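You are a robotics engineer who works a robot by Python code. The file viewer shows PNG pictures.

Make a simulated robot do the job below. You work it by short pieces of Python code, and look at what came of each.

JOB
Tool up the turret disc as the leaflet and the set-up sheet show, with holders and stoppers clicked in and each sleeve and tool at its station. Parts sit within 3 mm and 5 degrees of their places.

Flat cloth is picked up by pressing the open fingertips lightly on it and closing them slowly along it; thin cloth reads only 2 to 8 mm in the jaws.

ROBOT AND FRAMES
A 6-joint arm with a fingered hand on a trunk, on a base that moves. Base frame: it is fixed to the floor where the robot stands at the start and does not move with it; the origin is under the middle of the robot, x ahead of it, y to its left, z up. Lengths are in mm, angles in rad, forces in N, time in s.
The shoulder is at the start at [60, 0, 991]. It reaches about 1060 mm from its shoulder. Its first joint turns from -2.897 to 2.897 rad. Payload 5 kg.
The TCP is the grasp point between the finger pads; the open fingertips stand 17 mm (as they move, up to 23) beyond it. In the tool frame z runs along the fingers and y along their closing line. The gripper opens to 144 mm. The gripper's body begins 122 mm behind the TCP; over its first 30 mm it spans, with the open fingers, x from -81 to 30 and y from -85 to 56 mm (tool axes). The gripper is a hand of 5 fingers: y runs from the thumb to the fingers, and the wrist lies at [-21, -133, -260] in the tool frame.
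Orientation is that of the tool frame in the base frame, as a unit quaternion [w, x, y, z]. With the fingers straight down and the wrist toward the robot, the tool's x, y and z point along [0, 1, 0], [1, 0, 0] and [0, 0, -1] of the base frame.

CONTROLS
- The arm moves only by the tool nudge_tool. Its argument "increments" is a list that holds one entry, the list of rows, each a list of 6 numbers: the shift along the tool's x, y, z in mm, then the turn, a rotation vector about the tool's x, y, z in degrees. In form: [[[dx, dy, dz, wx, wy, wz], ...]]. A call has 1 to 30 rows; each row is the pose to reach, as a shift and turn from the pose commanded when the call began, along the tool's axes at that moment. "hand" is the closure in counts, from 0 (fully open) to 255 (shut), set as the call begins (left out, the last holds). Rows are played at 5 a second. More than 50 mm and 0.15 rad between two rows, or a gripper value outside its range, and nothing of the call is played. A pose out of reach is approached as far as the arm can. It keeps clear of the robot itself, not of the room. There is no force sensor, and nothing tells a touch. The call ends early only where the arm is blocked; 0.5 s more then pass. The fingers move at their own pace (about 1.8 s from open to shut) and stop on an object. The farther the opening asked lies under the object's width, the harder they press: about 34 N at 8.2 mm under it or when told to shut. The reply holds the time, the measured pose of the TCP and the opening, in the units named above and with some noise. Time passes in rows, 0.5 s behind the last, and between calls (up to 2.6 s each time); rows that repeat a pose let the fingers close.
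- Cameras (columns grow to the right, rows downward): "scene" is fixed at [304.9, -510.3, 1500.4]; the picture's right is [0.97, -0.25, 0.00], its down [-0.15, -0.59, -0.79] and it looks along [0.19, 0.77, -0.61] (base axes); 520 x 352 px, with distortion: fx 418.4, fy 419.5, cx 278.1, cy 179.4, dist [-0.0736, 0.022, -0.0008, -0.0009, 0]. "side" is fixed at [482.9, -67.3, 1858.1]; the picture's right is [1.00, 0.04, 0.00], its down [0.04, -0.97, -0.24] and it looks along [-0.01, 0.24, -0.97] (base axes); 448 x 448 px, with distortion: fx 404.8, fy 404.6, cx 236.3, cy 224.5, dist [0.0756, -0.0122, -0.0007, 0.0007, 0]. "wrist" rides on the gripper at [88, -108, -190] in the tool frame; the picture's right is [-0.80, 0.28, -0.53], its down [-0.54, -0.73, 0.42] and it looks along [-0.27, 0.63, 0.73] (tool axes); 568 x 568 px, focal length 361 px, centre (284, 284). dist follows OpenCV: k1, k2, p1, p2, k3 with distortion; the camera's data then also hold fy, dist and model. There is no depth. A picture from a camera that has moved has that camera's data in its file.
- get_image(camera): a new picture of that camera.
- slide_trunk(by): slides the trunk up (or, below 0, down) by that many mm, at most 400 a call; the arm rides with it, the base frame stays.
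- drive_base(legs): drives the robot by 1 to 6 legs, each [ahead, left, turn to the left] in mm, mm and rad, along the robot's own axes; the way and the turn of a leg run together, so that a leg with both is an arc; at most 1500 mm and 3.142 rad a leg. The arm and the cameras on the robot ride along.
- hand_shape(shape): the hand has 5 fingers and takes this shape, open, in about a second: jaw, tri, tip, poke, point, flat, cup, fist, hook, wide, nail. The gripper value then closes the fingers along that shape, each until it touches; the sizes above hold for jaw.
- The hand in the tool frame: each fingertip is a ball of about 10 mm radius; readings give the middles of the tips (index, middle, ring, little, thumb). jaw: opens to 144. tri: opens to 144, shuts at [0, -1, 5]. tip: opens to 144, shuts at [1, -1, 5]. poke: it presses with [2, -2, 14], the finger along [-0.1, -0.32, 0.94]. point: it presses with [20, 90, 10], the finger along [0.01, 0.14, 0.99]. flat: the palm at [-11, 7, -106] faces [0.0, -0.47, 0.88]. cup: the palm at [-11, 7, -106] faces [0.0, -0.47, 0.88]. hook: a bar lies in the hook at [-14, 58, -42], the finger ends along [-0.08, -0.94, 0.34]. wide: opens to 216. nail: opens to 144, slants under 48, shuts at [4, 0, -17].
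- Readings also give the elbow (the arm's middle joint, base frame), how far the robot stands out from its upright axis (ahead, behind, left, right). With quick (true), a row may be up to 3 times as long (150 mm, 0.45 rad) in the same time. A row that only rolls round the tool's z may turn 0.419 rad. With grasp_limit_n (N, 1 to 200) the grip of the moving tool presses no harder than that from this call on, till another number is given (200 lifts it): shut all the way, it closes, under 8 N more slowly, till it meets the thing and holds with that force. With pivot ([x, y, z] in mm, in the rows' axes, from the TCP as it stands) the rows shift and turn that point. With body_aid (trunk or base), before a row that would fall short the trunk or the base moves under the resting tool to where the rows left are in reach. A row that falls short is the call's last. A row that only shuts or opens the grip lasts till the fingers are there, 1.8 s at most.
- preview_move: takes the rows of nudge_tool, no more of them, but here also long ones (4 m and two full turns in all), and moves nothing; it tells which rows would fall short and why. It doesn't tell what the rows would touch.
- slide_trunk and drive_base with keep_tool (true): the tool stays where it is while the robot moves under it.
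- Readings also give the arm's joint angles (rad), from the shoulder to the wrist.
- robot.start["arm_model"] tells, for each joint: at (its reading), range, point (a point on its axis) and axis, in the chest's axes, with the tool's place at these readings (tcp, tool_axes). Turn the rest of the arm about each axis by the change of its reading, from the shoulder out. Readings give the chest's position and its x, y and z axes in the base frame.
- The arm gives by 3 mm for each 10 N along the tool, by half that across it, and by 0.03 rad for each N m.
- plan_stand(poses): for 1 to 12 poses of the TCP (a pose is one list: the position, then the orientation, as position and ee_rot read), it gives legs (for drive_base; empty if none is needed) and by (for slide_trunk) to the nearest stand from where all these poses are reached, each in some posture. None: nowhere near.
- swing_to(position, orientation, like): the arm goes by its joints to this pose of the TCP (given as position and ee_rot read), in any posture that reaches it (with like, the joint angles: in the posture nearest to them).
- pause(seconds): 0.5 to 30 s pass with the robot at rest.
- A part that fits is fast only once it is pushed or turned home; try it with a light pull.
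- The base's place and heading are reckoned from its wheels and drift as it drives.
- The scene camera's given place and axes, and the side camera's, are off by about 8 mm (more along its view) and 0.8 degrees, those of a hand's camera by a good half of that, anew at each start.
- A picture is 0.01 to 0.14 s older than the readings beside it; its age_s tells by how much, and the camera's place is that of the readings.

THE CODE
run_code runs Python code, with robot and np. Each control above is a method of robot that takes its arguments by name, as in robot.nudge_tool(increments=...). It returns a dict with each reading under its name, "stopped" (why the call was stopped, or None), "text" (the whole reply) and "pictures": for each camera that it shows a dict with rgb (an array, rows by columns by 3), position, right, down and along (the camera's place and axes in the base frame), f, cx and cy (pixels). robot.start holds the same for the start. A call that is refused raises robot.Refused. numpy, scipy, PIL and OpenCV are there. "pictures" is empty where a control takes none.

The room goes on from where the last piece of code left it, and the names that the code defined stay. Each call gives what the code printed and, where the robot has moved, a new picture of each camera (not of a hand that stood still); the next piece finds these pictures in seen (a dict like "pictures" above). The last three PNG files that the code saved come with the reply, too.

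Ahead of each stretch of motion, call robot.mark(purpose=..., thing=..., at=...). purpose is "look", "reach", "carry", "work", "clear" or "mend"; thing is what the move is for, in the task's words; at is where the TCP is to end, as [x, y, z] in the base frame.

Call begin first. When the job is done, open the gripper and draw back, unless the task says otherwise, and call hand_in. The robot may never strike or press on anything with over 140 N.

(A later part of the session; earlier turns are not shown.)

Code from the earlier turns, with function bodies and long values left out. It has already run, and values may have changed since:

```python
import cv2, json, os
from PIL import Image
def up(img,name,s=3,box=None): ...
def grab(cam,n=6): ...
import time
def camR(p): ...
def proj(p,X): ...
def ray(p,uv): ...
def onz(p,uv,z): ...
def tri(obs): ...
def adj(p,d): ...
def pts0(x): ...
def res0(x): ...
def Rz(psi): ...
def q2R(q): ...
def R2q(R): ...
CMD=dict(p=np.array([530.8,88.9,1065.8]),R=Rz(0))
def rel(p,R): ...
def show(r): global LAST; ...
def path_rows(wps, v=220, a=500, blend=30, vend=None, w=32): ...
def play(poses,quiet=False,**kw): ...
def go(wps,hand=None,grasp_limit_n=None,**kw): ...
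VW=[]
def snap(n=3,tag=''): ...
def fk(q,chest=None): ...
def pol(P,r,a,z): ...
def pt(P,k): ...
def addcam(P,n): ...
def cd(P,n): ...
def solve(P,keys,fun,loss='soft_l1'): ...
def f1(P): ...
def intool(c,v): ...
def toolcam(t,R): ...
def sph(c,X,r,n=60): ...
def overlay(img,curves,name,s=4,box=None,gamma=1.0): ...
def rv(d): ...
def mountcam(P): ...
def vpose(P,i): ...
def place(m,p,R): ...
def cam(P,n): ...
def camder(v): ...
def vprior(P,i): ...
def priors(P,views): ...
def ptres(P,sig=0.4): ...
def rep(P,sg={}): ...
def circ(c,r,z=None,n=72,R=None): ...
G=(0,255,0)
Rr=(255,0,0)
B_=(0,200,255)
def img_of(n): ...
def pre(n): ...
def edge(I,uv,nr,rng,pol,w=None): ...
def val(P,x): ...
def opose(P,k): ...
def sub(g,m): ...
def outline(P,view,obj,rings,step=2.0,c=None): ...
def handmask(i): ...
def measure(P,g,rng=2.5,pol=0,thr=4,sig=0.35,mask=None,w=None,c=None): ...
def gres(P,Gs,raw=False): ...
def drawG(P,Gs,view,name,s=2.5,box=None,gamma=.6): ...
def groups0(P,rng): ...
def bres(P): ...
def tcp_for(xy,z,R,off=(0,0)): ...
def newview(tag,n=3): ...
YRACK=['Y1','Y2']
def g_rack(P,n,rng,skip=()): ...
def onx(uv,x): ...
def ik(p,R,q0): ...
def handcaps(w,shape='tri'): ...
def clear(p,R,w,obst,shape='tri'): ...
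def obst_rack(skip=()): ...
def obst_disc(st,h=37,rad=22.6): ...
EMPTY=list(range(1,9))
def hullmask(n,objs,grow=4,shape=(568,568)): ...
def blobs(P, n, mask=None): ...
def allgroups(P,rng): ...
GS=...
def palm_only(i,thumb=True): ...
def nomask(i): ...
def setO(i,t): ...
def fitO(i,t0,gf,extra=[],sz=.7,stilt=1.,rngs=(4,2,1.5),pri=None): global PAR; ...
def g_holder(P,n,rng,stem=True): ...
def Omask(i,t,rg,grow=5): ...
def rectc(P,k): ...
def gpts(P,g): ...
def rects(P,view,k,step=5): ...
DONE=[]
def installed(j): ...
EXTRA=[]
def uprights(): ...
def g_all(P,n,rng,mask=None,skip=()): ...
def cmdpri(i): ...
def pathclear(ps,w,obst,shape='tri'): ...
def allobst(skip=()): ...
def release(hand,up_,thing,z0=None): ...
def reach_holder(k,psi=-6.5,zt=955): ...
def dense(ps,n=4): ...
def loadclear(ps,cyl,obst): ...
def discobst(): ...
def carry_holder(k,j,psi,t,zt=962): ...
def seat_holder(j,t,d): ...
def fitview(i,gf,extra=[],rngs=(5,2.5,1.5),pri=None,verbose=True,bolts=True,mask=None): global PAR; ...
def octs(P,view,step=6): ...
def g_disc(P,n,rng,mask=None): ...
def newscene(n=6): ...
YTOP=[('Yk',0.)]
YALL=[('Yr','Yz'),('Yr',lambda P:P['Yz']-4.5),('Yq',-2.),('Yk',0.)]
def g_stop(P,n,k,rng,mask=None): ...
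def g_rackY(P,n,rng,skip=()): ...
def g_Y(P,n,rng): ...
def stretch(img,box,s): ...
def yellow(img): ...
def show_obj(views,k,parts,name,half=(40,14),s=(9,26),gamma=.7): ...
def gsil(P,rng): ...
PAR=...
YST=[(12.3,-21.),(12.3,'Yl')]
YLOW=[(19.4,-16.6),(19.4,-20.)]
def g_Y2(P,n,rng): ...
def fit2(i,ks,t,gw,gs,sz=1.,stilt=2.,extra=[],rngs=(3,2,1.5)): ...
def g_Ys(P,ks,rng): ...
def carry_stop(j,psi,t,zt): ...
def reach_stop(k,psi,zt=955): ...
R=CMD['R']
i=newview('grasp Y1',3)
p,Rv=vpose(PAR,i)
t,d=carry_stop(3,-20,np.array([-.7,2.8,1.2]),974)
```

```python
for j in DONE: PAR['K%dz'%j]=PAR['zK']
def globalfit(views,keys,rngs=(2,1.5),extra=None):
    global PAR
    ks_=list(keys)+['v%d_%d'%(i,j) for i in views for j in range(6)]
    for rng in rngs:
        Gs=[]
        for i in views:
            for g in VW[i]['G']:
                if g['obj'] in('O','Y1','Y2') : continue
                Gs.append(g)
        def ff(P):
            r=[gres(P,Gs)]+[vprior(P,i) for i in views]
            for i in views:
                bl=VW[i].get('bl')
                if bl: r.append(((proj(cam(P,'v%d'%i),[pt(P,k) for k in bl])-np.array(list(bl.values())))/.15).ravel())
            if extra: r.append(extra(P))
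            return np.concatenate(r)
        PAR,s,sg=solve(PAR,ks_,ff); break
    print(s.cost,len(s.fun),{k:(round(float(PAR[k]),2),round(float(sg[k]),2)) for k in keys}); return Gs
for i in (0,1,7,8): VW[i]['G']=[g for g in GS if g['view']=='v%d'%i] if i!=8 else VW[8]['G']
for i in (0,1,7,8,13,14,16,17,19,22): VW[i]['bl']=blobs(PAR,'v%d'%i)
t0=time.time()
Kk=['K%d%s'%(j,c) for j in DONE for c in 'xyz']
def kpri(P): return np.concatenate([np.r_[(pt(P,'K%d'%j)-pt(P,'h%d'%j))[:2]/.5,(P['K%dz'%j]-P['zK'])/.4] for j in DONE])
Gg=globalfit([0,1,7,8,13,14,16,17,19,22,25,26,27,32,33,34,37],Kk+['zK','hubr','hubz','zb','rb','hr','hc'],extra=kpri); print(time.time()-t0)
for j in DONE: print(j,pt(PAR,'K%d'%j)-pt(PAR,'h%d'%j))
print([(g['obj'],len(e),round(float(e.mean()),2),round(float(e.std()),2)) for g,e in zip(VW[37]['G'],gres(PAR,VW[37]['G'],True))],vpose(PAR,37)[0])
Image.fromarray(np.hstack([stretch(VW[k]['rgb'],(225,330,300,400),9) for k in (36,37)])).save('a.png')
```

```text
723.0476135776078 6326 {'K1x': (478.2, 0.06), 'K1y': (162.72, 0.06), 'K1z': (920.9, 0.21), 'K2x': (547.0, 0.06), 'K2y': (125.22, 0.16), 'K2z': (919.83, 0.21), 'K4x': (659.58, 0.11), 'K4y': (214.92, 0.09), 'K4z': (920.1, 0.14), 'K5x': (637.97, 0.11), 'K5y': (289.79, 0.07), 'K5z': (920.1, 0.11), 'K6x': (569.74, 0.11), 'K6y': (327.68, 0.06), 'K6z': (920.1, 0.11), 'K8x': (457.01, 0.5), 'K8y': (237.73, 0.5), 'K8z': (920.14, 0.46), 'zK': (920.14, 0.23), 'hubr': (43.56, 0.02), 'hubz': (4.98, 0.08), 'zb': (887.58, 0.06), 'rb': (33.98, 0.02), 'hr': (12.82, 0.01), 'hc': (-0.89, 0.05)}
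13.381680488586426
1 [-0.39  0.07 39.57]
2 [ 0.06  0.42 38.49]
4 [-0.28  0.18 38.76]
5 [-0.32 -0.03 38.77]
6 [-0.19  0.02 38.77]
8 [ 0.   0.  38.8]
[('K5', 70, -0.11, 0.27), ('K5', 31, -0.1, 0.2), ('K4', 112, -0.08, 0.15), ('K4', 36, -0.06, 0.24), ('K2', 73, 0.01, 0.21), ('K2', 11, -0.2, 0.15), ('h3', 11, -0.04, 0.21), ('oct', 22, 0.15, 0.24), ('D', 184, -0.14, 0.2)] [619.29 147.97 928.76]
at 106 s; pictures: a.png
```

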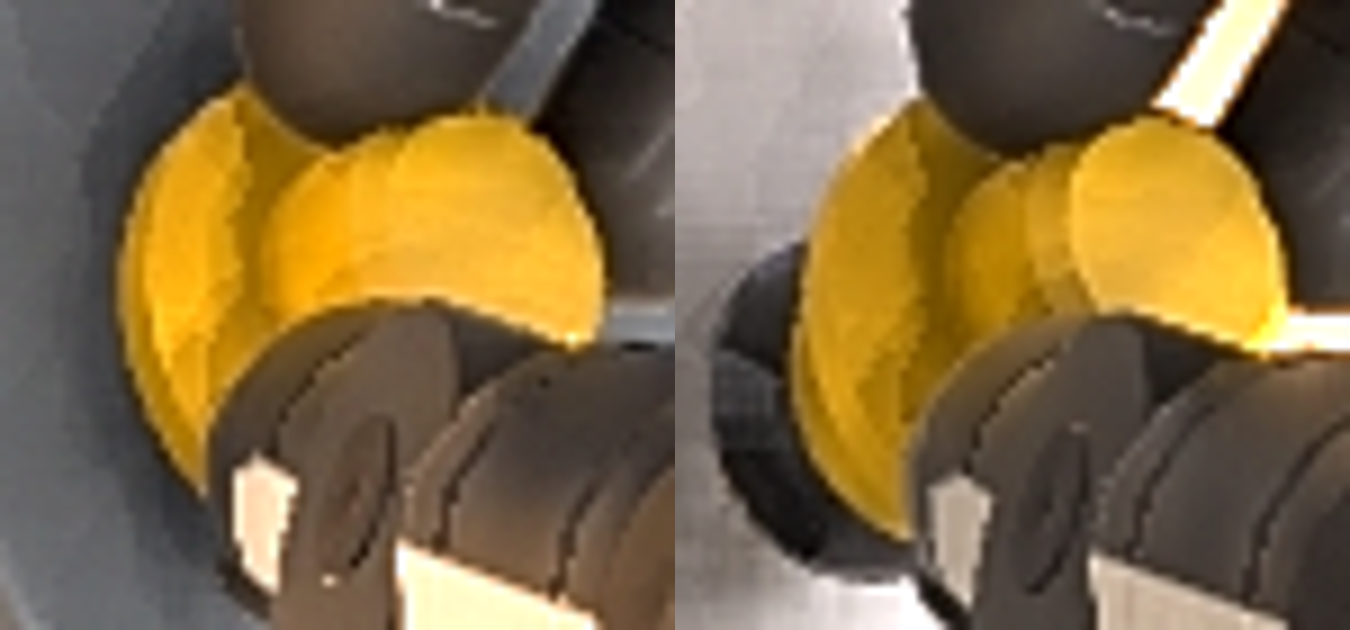

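```python
def aim(end_true,tilt_fix,target,ptrue):
    # command that brings the part's lower end (now at end_true) to target with the part turned by tilt_fix
    dR=rv([tilt_fix[0],tilt_fix[1],0]); pn=np.array(target,float)-dR@(np.array(end_true)-ptrue)
    return CMD['p']+(pn-ptrue),dR@CMD['R']
h3=pt(PAR,'h3'); ptrue=vpose(PAR,37)[0]; e=h3+[-1.6,-.9,9.8]
p1,R=aim(e,(-.4,-4.),h3+[0,0,4],ptrue); p2=p1-[0,0,15]
print(p1,p2,clear(p2-[0,0,7],R,32,allobst()))
r=play(path_rows([(p1,R,40),(p2,R,45)],blend=2,v=60,w=14))
i=newview('in st3',3); n='v%d'%i; m=Omask(i,t,YALL+YST); ks=newscene(6)
Gs=fitview(i,lambda P,n,rng:g_all(P,n,rng,m),mask=m); Go,t2=fit2(i,ks,[-.8,4,.7],g_Y2,g_Ys,sz=1.5); print(pt(PAR,'O')-h3)
show_obj([n,ks],'O',((YLOW,G),(YTOP,Rr)),'b.png',(48,18),gamma=.6)
```

```text
[618.41 148.86 923.75] [618.41 148.86 908.75] (13.6, 'st2')
t 107.3 pos [617.6, 149.7, 907.9] err [-0.81  0.84 -0.85] rot err [-0.16  0.39  0.11] w 14.3 stopped None chest [0.8, 0.9, 990.4]
  tips [[11.7, 15.0, 5.4], [-12.3, 17.3, 5.0], [-36.5, -6.5, -93.1], [-52.1, -8.3, -99.8], [-0.7, -15.4, 2.7]] q [-0.407, 0.098, 0.0, 2.019, -1.025, 0.735, 1.164]
view 38 cam in tool [  88.75 -107.77 -189.51] [-0.7979, 0.2803, -0.5336, -0.54, -0.7257, 0.4263, -0.2677, 0.6283, 0.7304]
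v38 pts 709 bolts 5 0.36 rms 0.26 true [618.06 149.01 907.47] -cmd [-0.35  0.15 -1.28] [-0.1   0.09  0.04] -read [ 0.46 -0.69 -0.43] -camder [-0.2  -1.19 -0.12] sig [0.03 0.02 0.07 0.05 0.05 0.02]
O [622.31 146.05 906.89] tilt [-3.41  0.68] in tool [-1.35  4.95  0.89] axis in tool [  4.3    3.31 -57.04] pts [13, 10, 5] rms 0.40 sig [0.65 0.82 1.01 2.08 1.66] {}
[ 0.29 -0.34 25.56]
at 107 s; pictures: scene, wrist, side, b.png
```

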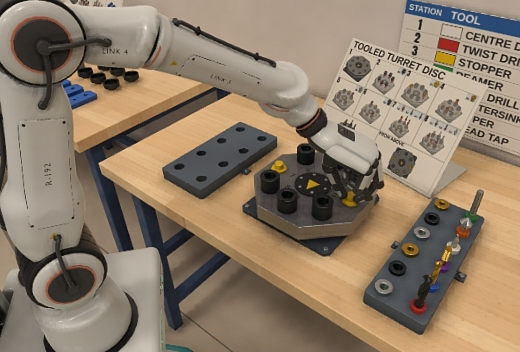

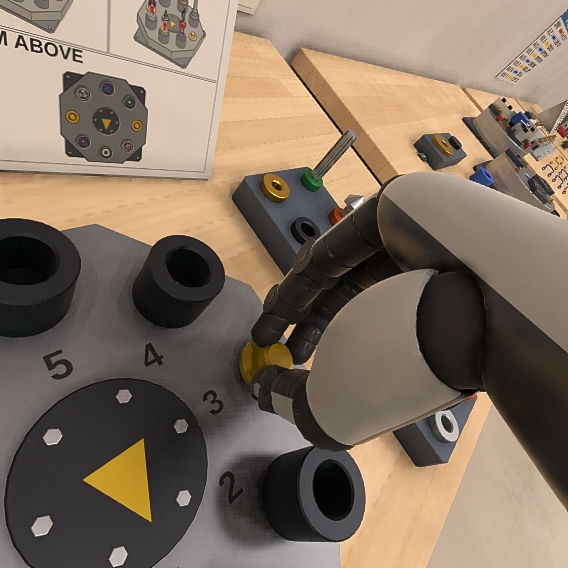

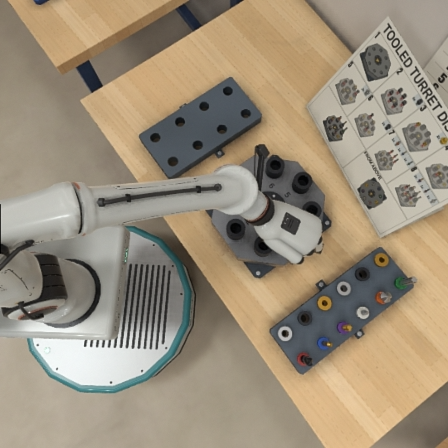

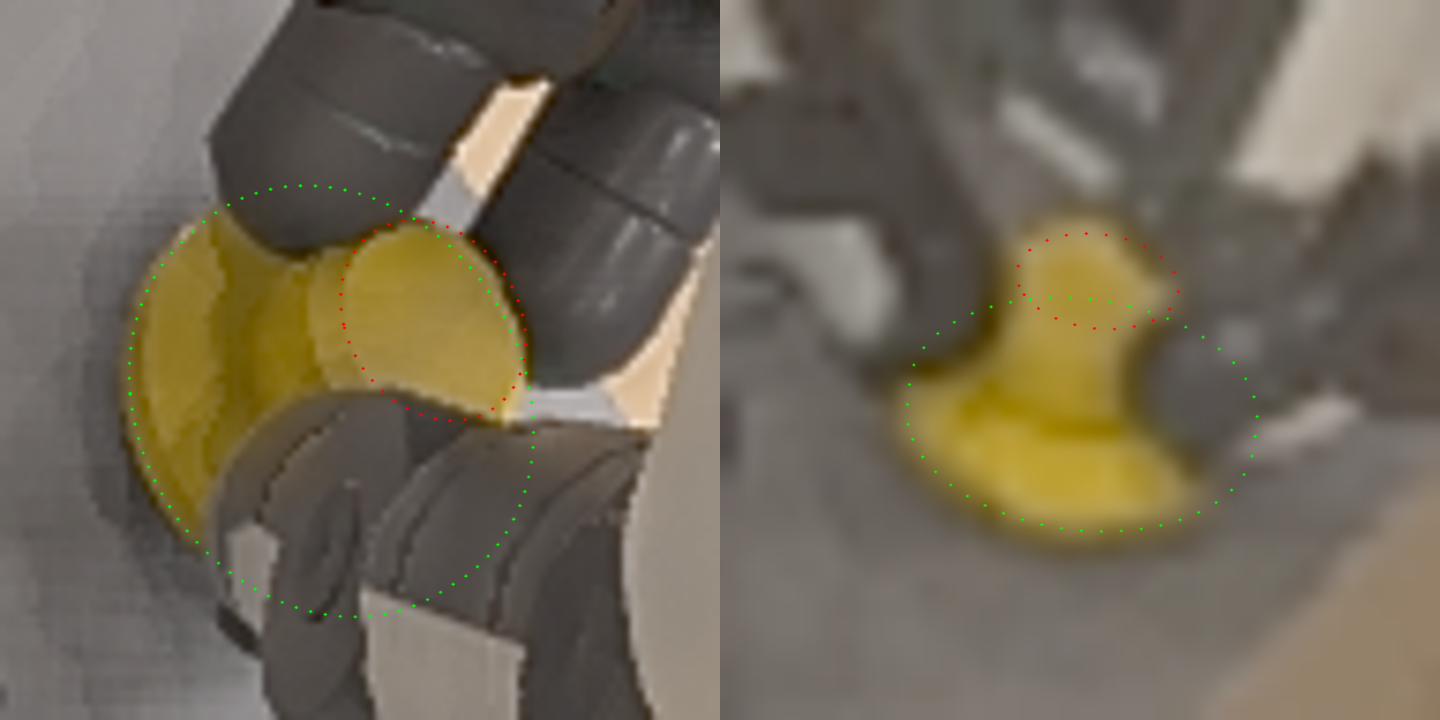

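```python
p=CMD['p'].copy(); zs=904.
robot.mark(purpose='work',thing='click stopper in at station 3',at=[float(p[0]),float(p[1]),zs])
r=play([(np.array([p[0],p[1],zs+dz_]),R) for dz_ in (0,-5,-9,-10,-4,2,5)])
i=newview('pull st3',3); n='v%d'%i; m=Omask(i,t,YALL+YST); ks=newscene(6)
Gs=fitview(i,lambda P,n,rng:g_all(P,n,rng,m),mask=m)
PAR['Z3x'],PAR['Z3y'],PAR['Z3z']=pt(PAR,'h3')+[0,0,21.]
show_obj([n,ks],'Z3',((YLOW,G),(YTOP,Rr)),'b.png',(48,18),gamma=.6)
ims=[overlay(VW[k]['rgb'],[],None,7,b,.8) for k,b in ((37,(235,125,365,255)),(22,(440,390,568,568)))]
Image.fromarray(ims[0]).save('a.png'); Image.fromarray(ims[1]).save('c.png')
```

```text
t 109.1 pos [618.7, 147.1, 909.9] err [ 0.29 -1.76  0.9 ] rot err [-0.12  0.14  0.11] w 14.3 stopped None chest [0.6, 0.9, 990.4]
  tips [[11.7, 15.0, 5.4], [-14.4, 16.6, 5.4], [-36.5, -6.5, -93.1], [-52.1, -8.3, -99.8], [-0.7, -15.4, 2.7]] q [-0.407, 0.096, 0.0, 2.019, -1.03, 0.737, 1.166]
view 39 cam in tool [  90.57 -108.41 -188.01] [-0.7958, 0.2817, -0.5361, -0.5425, -0.7252, 0.4241, -0.2693, 0.6283, 0.7299]
v39 pts 706 bolts 5 0.34 rms 0.26 true [618.93 149.07 909.51] -cmd [0.52 0.21 0.51] [-0.2  -0.2   0.11] -read [ 0.23  1.97 -0.39] -camder [-0.41  0.    1.2 ] sig [0.03 0.02 0.07 0.05 0.05 0.02]
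at 109 s; pictures: scene, wrist, side, b.png, a.png, c.png
```

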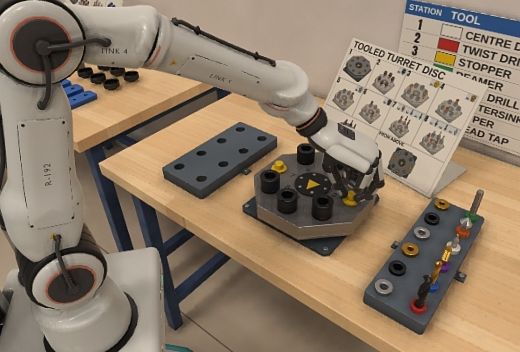

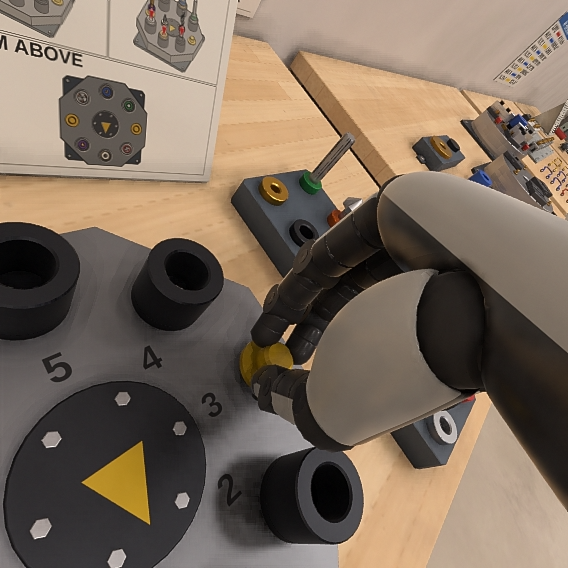

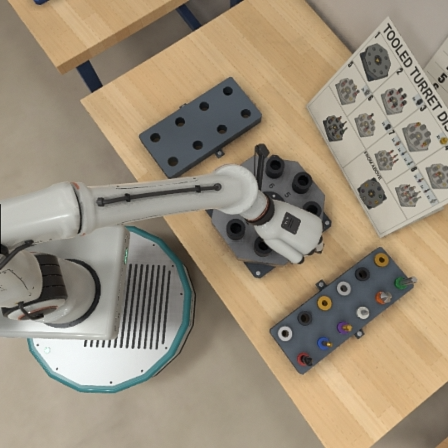

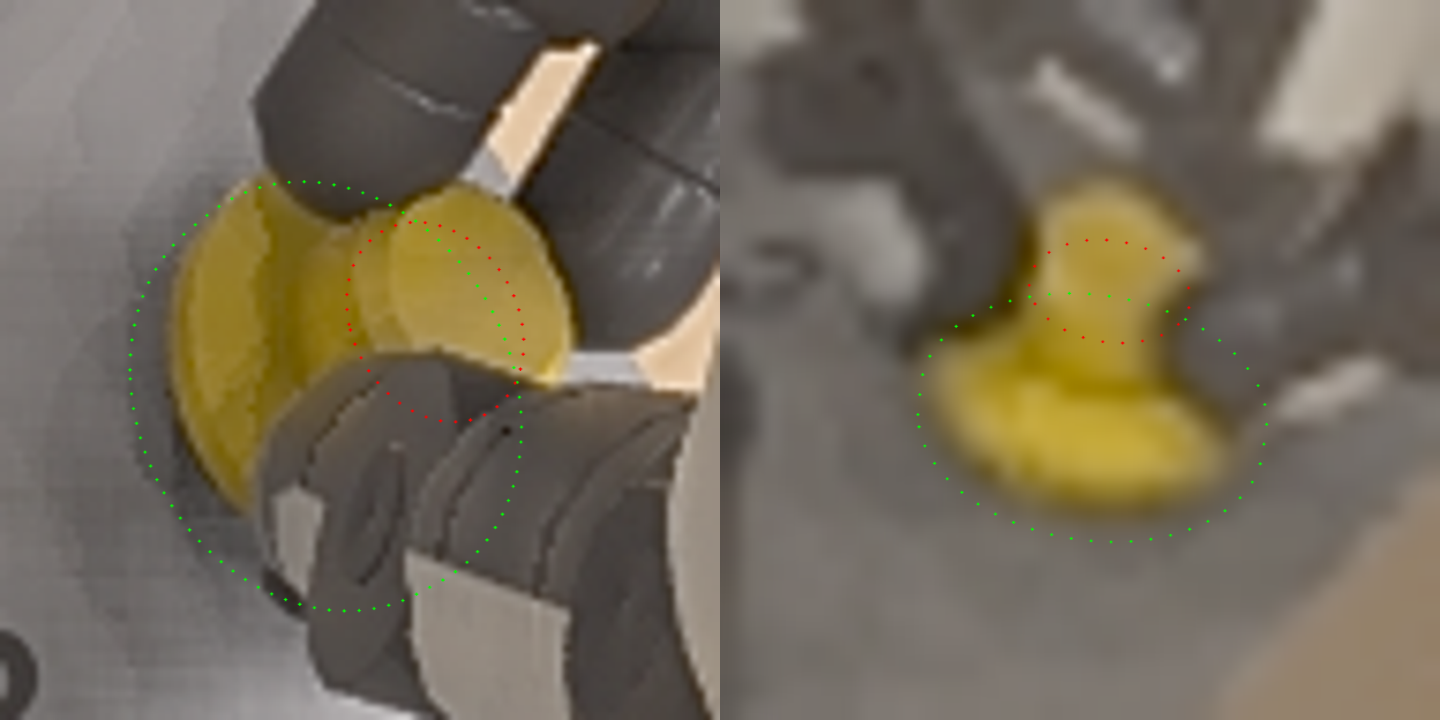

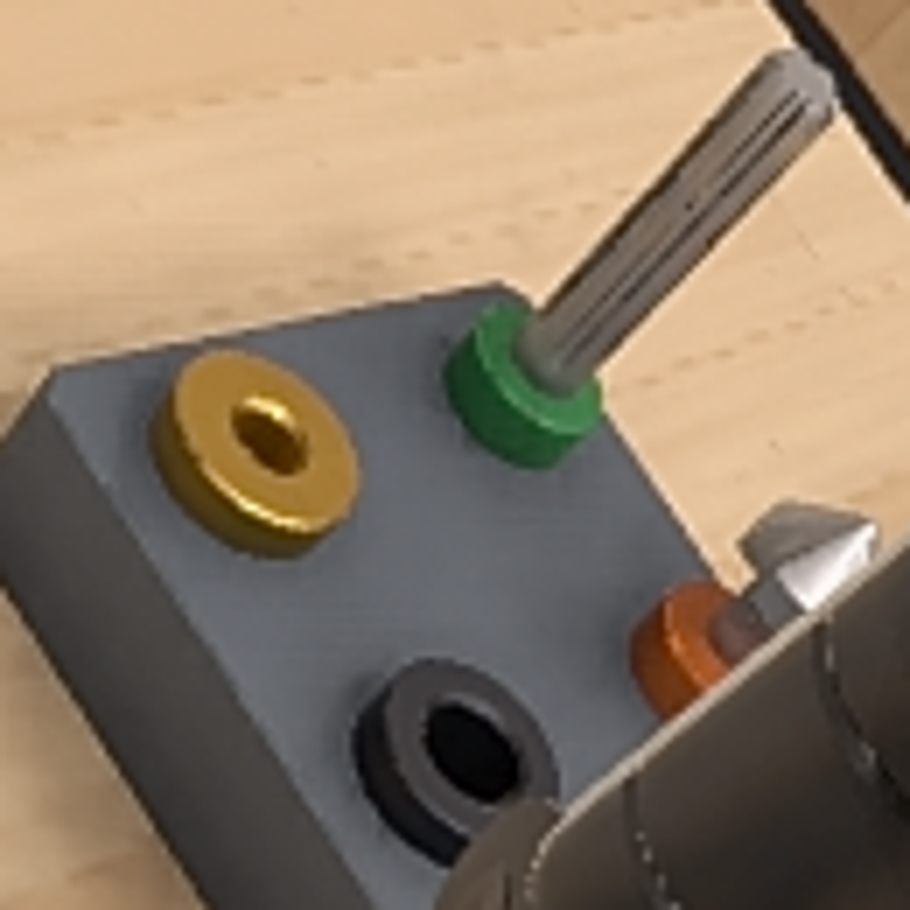

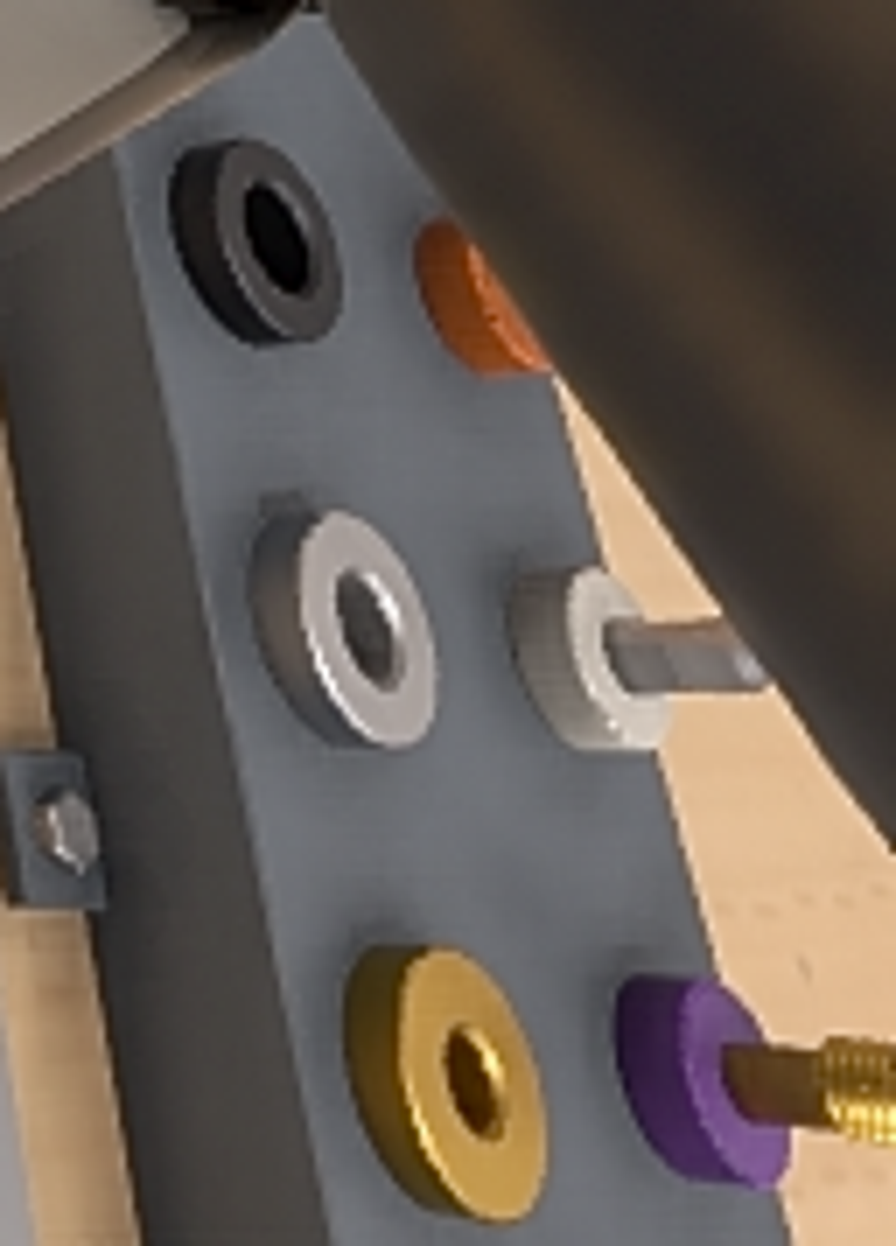

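```python
robot.mark(purpose='mend',thing='click stopper in at station 3',at=[float(p[0]),float(p[1]),zs])
r=go([([p[0],p[1],891.5],R)],v=25)
i=newview('press st3',4); n='v%d'%i; m=Omask(i,t,YALL+YST); ks=newscene(8)
Gs=fitview(i,lambda P,n,rng:g_all(P,n,rng,m),mask=m)
show_obj([n,ks],'Z3',((YLOW,G),(YTOP,Rr)),'b.png',(48,18),gamma=.6)
Go,t2=fit2(i,ks,[-.8,4,.7],g_Y2,g_Ys,sz=1.5); print(pt(PAR,'O')-h3)
```

```text
t 110.1 pos [618.2, 148.6, 901.1] err [-0.21 -0.26  9.6 ] rot err [-0.17 -0.59  0.11] w 14.7 stopped None chest [-1.6, 0.4, 990.9]
  tips [[11.7, 15.0, 5.4], [-13.6, 17.3, 3.8], [-36.5, -6.5, -93.1], [-52.1, -8.3, -99.8], [-0.7, -15.4, 2.7]] q [-0.408, 0.108, 0.0, 2.032, -1.063, 0.714, 1.215]
view 40 cam in tool [  90.43 -107.76 -189.75] [-0.7944, 0.2861, -0.5358, -0.5446, -0.7261, 0.4198, -0.2689, 0.6253, 0.7326]
v40 pts 707 bolts 5 0.38 rms 0.26 true [619.01 149.17 901.75] -cmd [ 0.6   0.31 10.25] [-0.26 -0.68  0.21] -read [0.81 0.57 0.65] -camder [ 0.41 -1.28  0.92] sig [0.03 0.02 0.07 0.05 0.05 0.02]
O [623.39 146.38 900.29] tilt [-0.65  0.83] in tool [-1.17  4.94  1.85] axis in tool [  1.87   5.18 -57.03] pts [9, 6, 5] rms 0.16 sig [0.41 0.37 0.51 1.87 1.88] {}
[ 1.37 -0.01 18.95]
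at 110 s; pictures: scene, wrist, side, b.png
```

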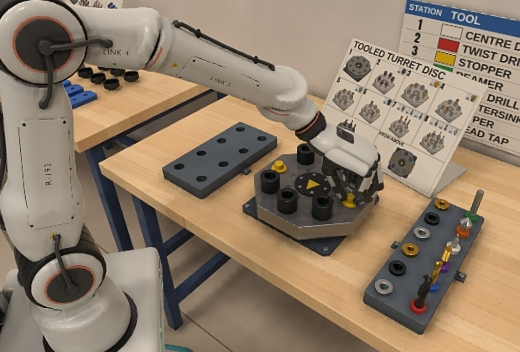

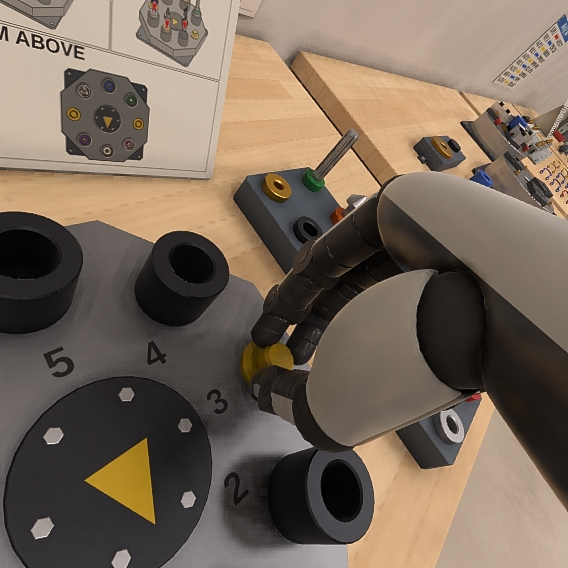

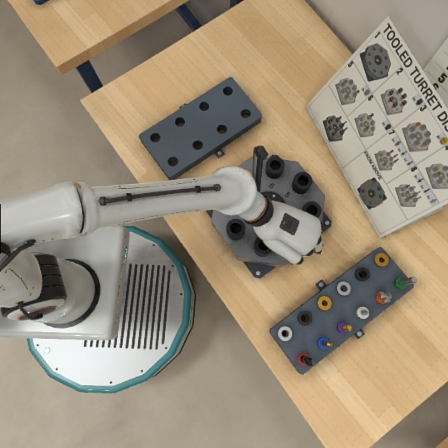

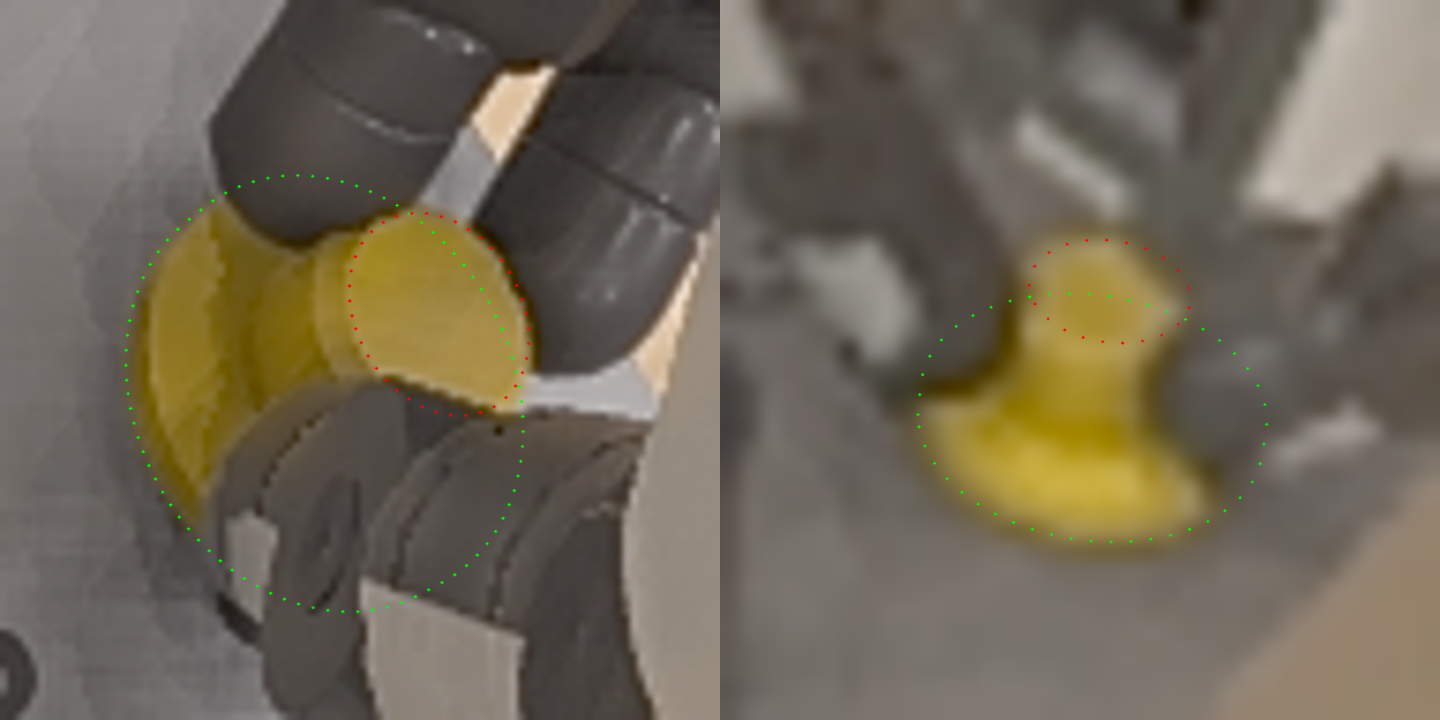

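```python
robot.mark(purpose='work',thing='try stopper at station 3',at=[float(p[0]),float(p[1]),903.])
r=go([([p[0],p[1],906.],R)],v=30)
i=newview('pull st3 b',3); n='v%d'%i; m=Omask(i,t,YALL+YST); ks=newscene(6)
Gs=fitview(i,lambda P,n,rng:g_all(P,n,rng,m),mask=m)
show_obj([n,ks],'Z3',((YLOW,G),(YTOP,Rr)),'b.png',(48,18),gamma=.6)
```

```text
t 111.0 pos [619.5, 149.3, 903.0] err [ 1.09  0.44 -3.  ] rot err [-0.28  0.17  0.2 ] w 14.0 stopped None chest [1.8, -0.2, 990.6]
  tips [[11.7, 15.0, 5.4], [-12.9, 17.4, 4.5], [-36.5, -6.5, -93.1], [-52.1, -8.3, -99.8], [-0.7, -15.4, 2.7]] q [-0.407, 0.103, 0.0, 2.026, -1.038, 0.726, 1.182]
view 41 cam in tool [  87.26 -108.14 -190.14] [-0.7969, 0.2824, -0.5341, -0.5405, -0.7282, 0.4214, -0.2699, 0.6245, 0.7329]
v41 pts 727 bolts 5 0.34 rms 0.26 true [618.5  149.01 902.61] -cmd [ 0.09  0.15 -3.39] [-0.3  -0.    0.19] -read [-1.   -0.29 -0.39] -camder [ 0.34  0.64 -0.27] sig [0.03 0.02 0.06 0.05 0.05 0.02]
at 111 s; pictures: scene, wrist, side, b.png
```

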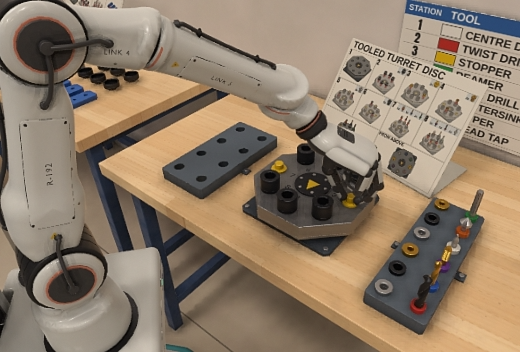

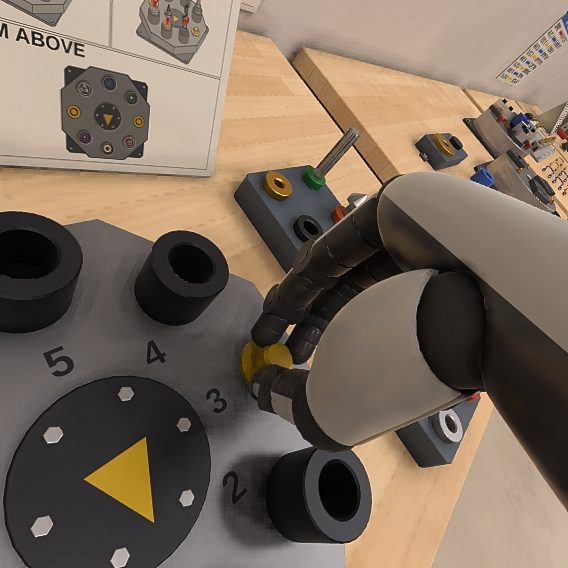

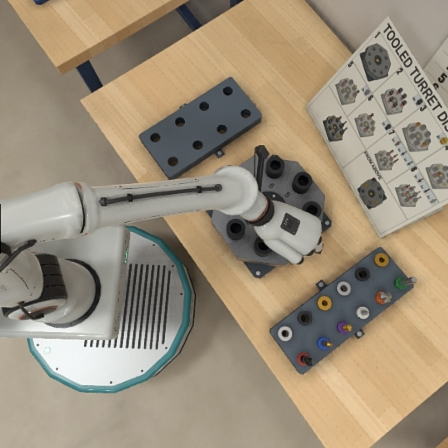

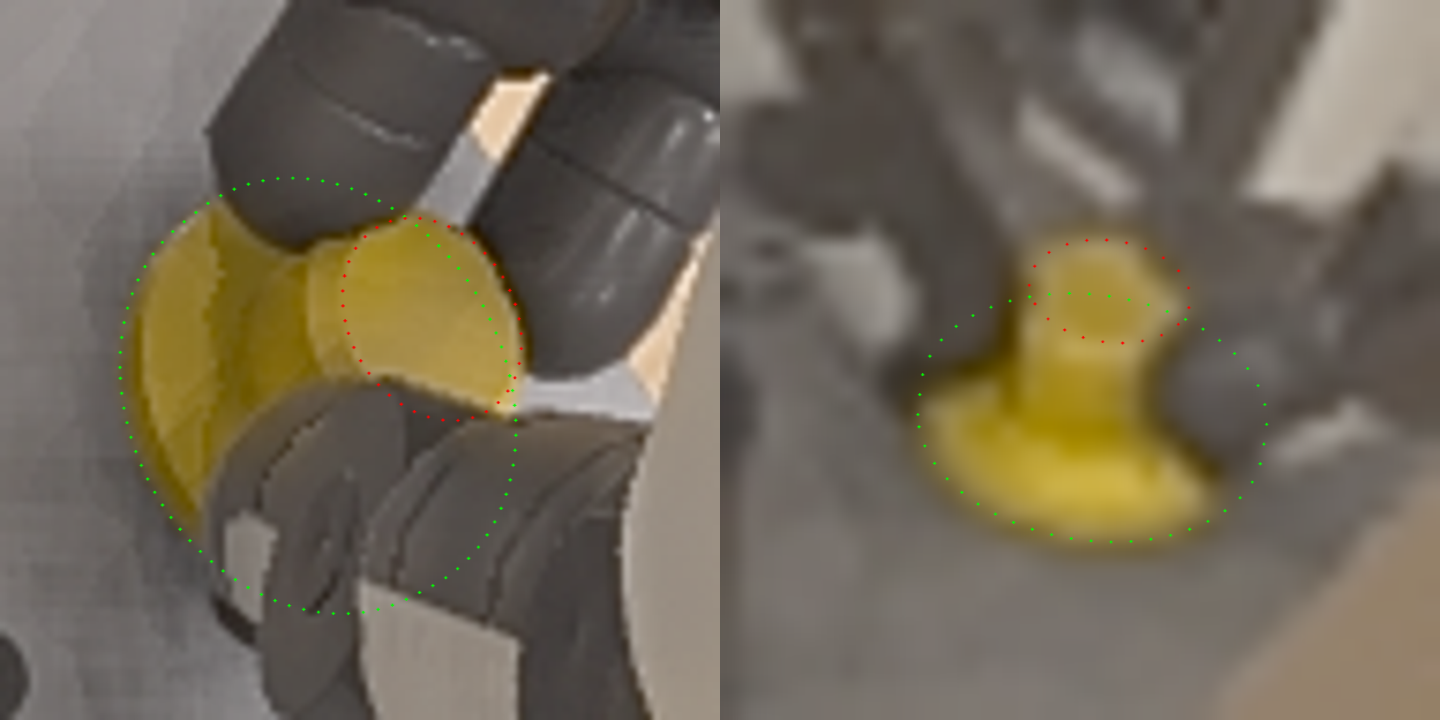

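```python
EMPTY.remove(3); EXTRA.append(('Z3',YALL))
PAR.update(Sr=18.5,St=-10.,Bg=6.2,Bs=8.,Bb=9.5,Tr=15.,Tt=-12.,zt=864.)
SB={'s1':'Bs','s2':'Bb','s3':'Bg','s4':'Bs','s5':'Bb','s6':'Bg'}
SOUT=[('Sr',-.7),('Sr','St')]; TOUT=[('Tr',-.7),('Tr','Tt')]
cs=cam(PAR,'scene'); csd=cam(PAR,'side')
for k,q in dict(t1=(910,1079),t2=(969,1030),t3=(1029,983),t4=(1087,938),t5=(1145,893),t6=(1201,850)).items():
    X=onz(csd,np.array(q)/3,864)[0]; PAR[k+'x'],PAR[k+'y']=X[:2]; print(k,X)
SRACK=['s%d'%j for j in range(1,7)]; TRACK=['t%d'%j for j in range(1,7)]
cen=np.mean([pt(PAR,k) for k in SRACK+TRACK],0); PAR.update(RBx=cen[0],RBy=cen[1],RBz=851.6,RBa=38.5,RBl=182.,RBw=64.)
ims=[]
for n,box,s_ in (('v22',(430,390,568,568),5),('v19',(410,390,568,568),5),('v37',(225,120,375,270),5),('side',(262,238,425,382),6)):
    c=cam(PAR,n); cv=[(proj(c,gpts(PAR,outline(PAR,n,k,SOUT))),G) for k in SRACK]+[(proj(c,gpts(PAR,outline(PAR,n,k,TOUT))),Rr) for k in TRACK]+[(proj(c,gpts(PAR,rects(PAR,n,'RB'))),B_)]
    ims.append(cv2.resize(overlay(img_of(n),cv,None,s_,box,.8),(760,860)))
Image.fromarray(np.hstack(ims[:2])).save('a.png'); Image.fromarray(np.hstack(ims[2:])).save('b.png')
```

```text
t1 [ 649.29 -130.65  864.  ]
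t2 [695.3  -92.16 864.  ]
t3 [742.83 -54.27 864.  ]
t4 [789.45 -17.21 864.  ]
t5 [836.67  20.54 864.  ]
t6 [882.77  57.25 864.  ]
at 111 s; pictures: a.png, b.png
```

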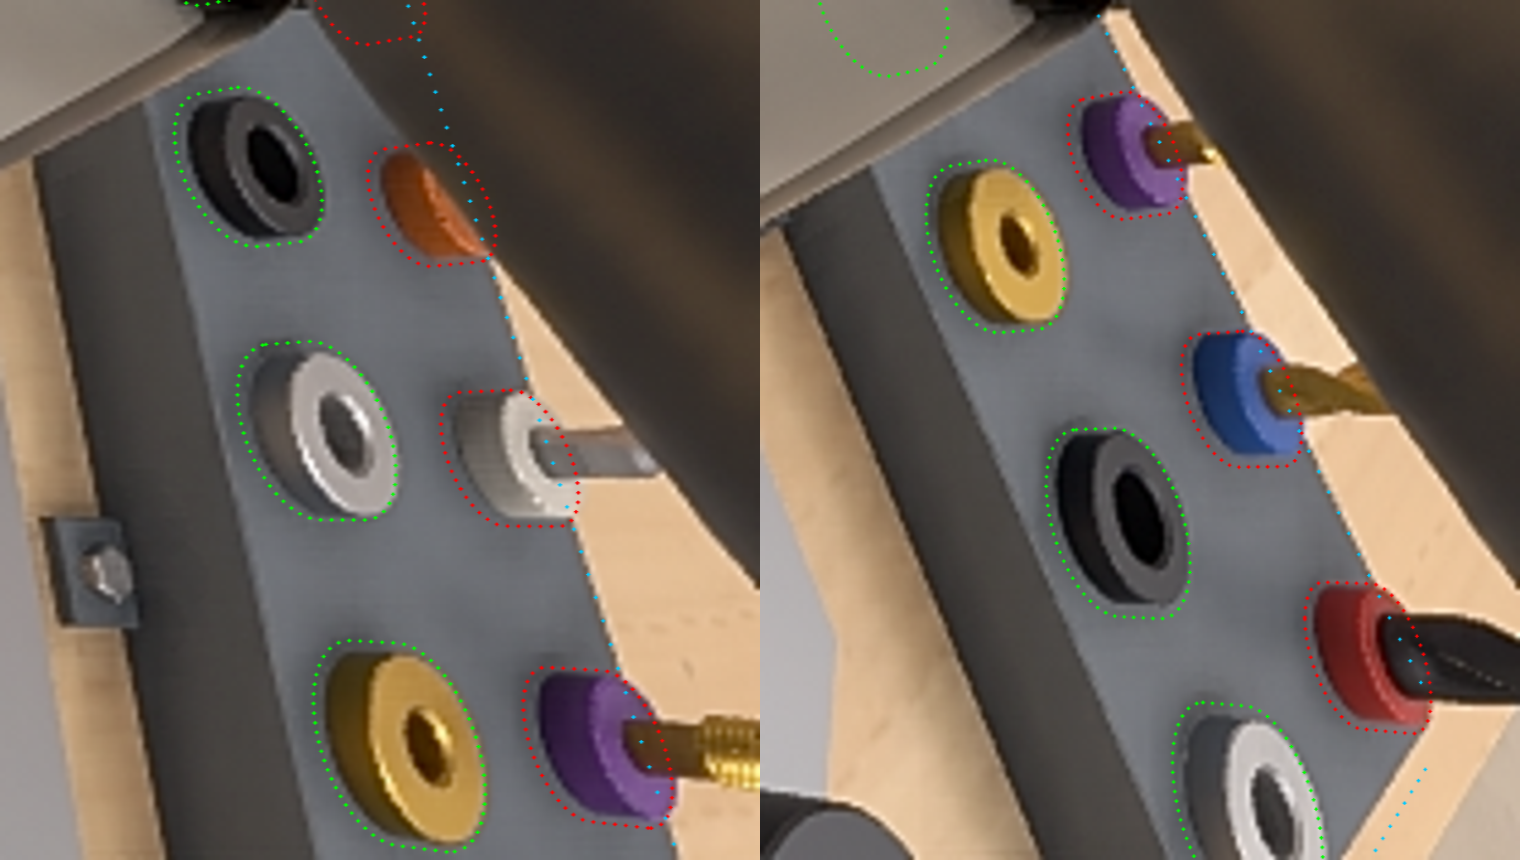

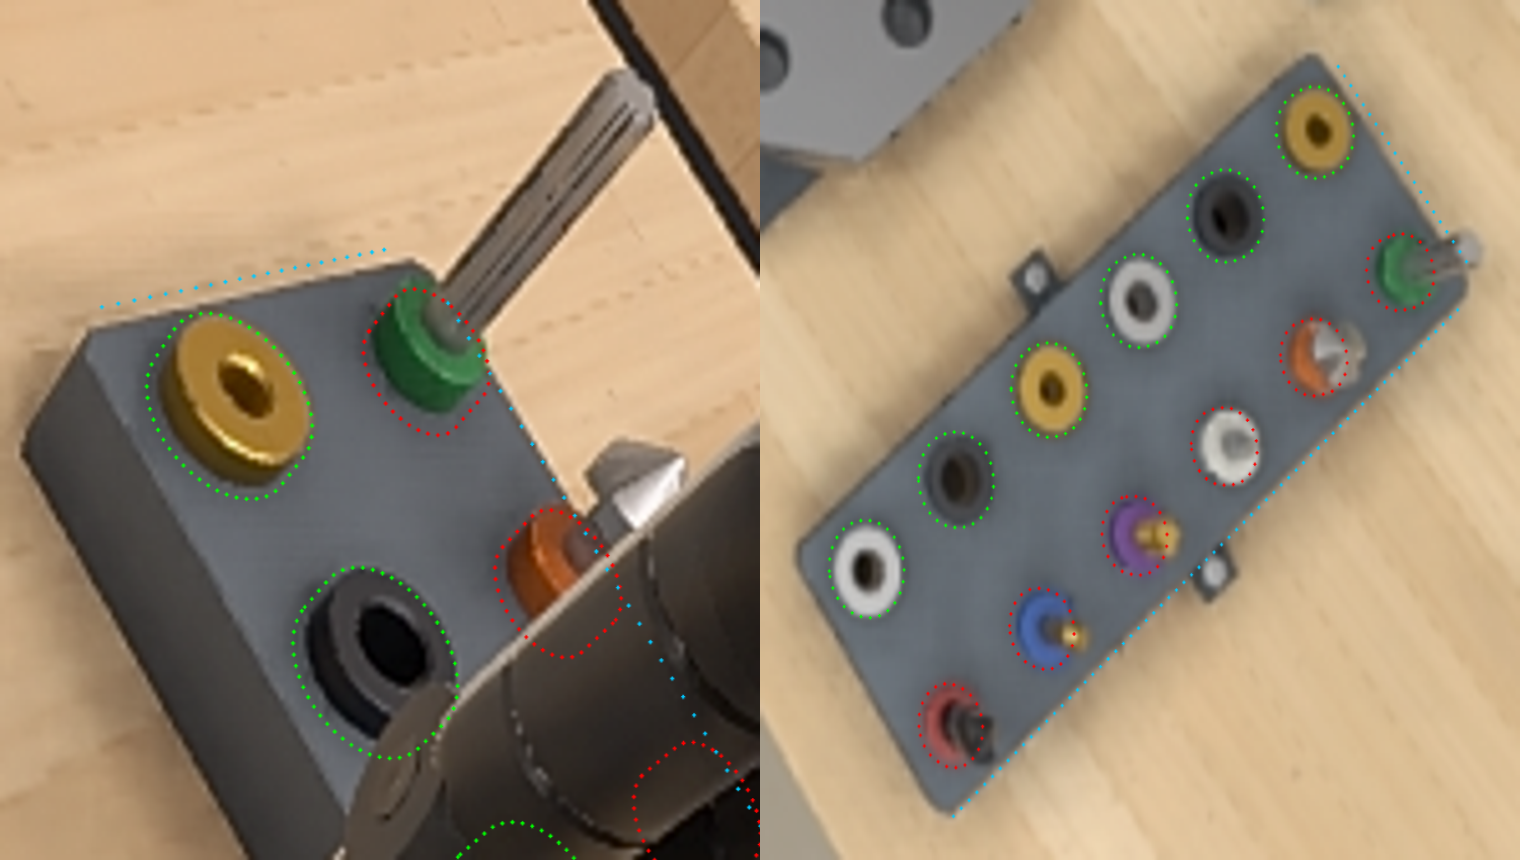

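```python
PAR.update(Sr=17.2,St=-8.5,Tr=13.5,Tt=-10.,zt=864.,RBl=178.,RBz=853.)
TBIT={'t1':(9,72),'t2':(6,66),'t3':(7.5,62),'t4':(6,38),'t5':(14,40),'t6':(7,70)}
def bit(k): r,h=TBIT[k]; return [(r,0.),(r,float(h))]
def infront(P,n,k,m=70): c=cam(P,n); return (pt(P,k)-c['position'])@c['along']>m
def g_rackB(P,n,rng,mask=None,skip=(),sl=None,tl=None):
    sl=SRACK if sl is None else sl; tl=TRACK if tl is None else tl
    shp=img_of(n).shape[:2]; w=n[0]=='v'; st=2 if w else 1.2; rng=rng if w else min(rng,2)
    m=np.zeros(shp,np.uint8) if mask is None else mask.copy(); Gs=[]
    mb=hullmask(n,[(k,bit(k)) for k in tl if infront(P,n,k)],1,shp)|m
    for k in sl:
        if k in skip or not infront(P,n,k): continue
        Gs+=[measure(P,outline(P,n,k,SOUT,st),rng,0,thr=4,sig=.5,mask=mb),measure(P,outline(P,n,k,[(SB[k],-1.)],st),rng,1,thr=4,sig=.8,mask=mb)]
    for k in tl:
        if k in skip or not infront(P,n,k): continue
        Gs.append(measure(P,outline(P,n,k,TOUT,st),rng,0,thr=4,sig=.5,mask=mb))
    ms=hullmask(n,[(k,SOUT) for k in sl if infront(P,n,k)]+[(k,TOUT) for k in tl if infront(P,n,k)],2,shp)
    Gs.append(measure(P,rects(P,n,'RB'),rng,1,thr=14,sig=.4,mask=mb|ms))
    return Gs
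BV=[0,1,2,7,8,13,16,19,22,23,25,32,37,38]
def vm(i):
    return hullmask('v%d'%i,[u for u in uprights() if u[0][0]=='K' and infront(PAR,'v%d'%i,u[0])],2) if i>=25 else None
kB=[k+c for k in SRACK+TRACK for c in 'xy']+['zs','zt','Sr','St','Bg','Bs','Bb','Tr','Tt','RBx','RBy','RBz','RBa','RBl','RBw']
t0=time.time()
for it,rng in enumerate((3.5,2,1.5)):
    GB=[g for i in BV if i!=23 for g in g_rackB(PAR,'v%d'%i,rng,vm(i)) if g]+[g for n in ('scene','side') for g in g_rackB(PAR,n,rng) if g]
    PAR,s,sg=solve(PAR,kB,lambda P:gres(P,GB),loss='cauchy')
print(time.time()-t0,s.cost,len(s.fun),{k:round(float(PAR[k]),2) for k in kB})
for n in sorted({g['view'] for g in GB}):
    e=np.concatenate(gres(PAR,[g for g in GB if g['view']==n],True)); print(n,len(e),round(float(np.median(e)),2),round(float(np.median(abs(e))),2),end='; ')
ims=[cv2.resize(drawG(PAR,GB,n,None,s_,box,.8),(760,860)) for n,box,s_ in (('v22',(430,390,568,568),5),('v19',(410,390,568,568),5),('v37',(225,120,375,270),5),('scene',(355,180,495,340),6))]
Image.fromarray(np.hstack(ims[:2])).save('a.png'); Image.fromarray(np.hstack(ims[2:])).save('b.png')
```

```text
15.331844329833984 427.21921250303535 2887 {'s1x': 606.26, 's1y': -73.73, 's2x': 653.3, 's2y': -37.06, 's3x': 700.32, 's3y': 0.16, 's4x': 747.29, 's4y': 37.75, 's5x': 794.36, 's5y': 75.16, 's6x': 841.91, 's6y': 112.46, 't1x': 649.93, 't1y': -128.62, 't2x': 696.77, 't2y': -91.49, 't3x': 743.73, 't3y': -54.84, 't4x': 791.15, 't4y': -17.72, 't5x': 837.64, 't5y': 20.54, 't6x': 885.18, 't6y': 57.77, 'zs': 863.48, 'zt': 865.37, 'Sr': 16.71, 'St': -9.83, 'Bg': 5.98, 'Bs': 7.5, 'Bb': 8.89, 'Tr': 13.67, 'Tt': -11.59, 'RBx': 746.37, 'RBy': -8.19, 'RBz': 851.99, 'RBa': 38.6, 'RBl': 176.19, 'RBw': 62.41}
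scene 395 0.03 0.12; side 385 -0.02 0.17; v0 238 -0.04 0.23; v1 150 0.02 0.34; v13 95 -0.12 0.19; v16 199 -0.09 0.22; v19 236 0.14 0.31; v2 173 0.12 0.23; v22 260 -0.08 0.21; v25 68 -0.09 0.33; v32 180 0.01 0.18; v37 144 0.09 0.21; v38 149 0.03 0.28; v7 105 0.07 0.22; v8 110 0.12 0.3;
at 111 s; pictures: a.png, b.png
```

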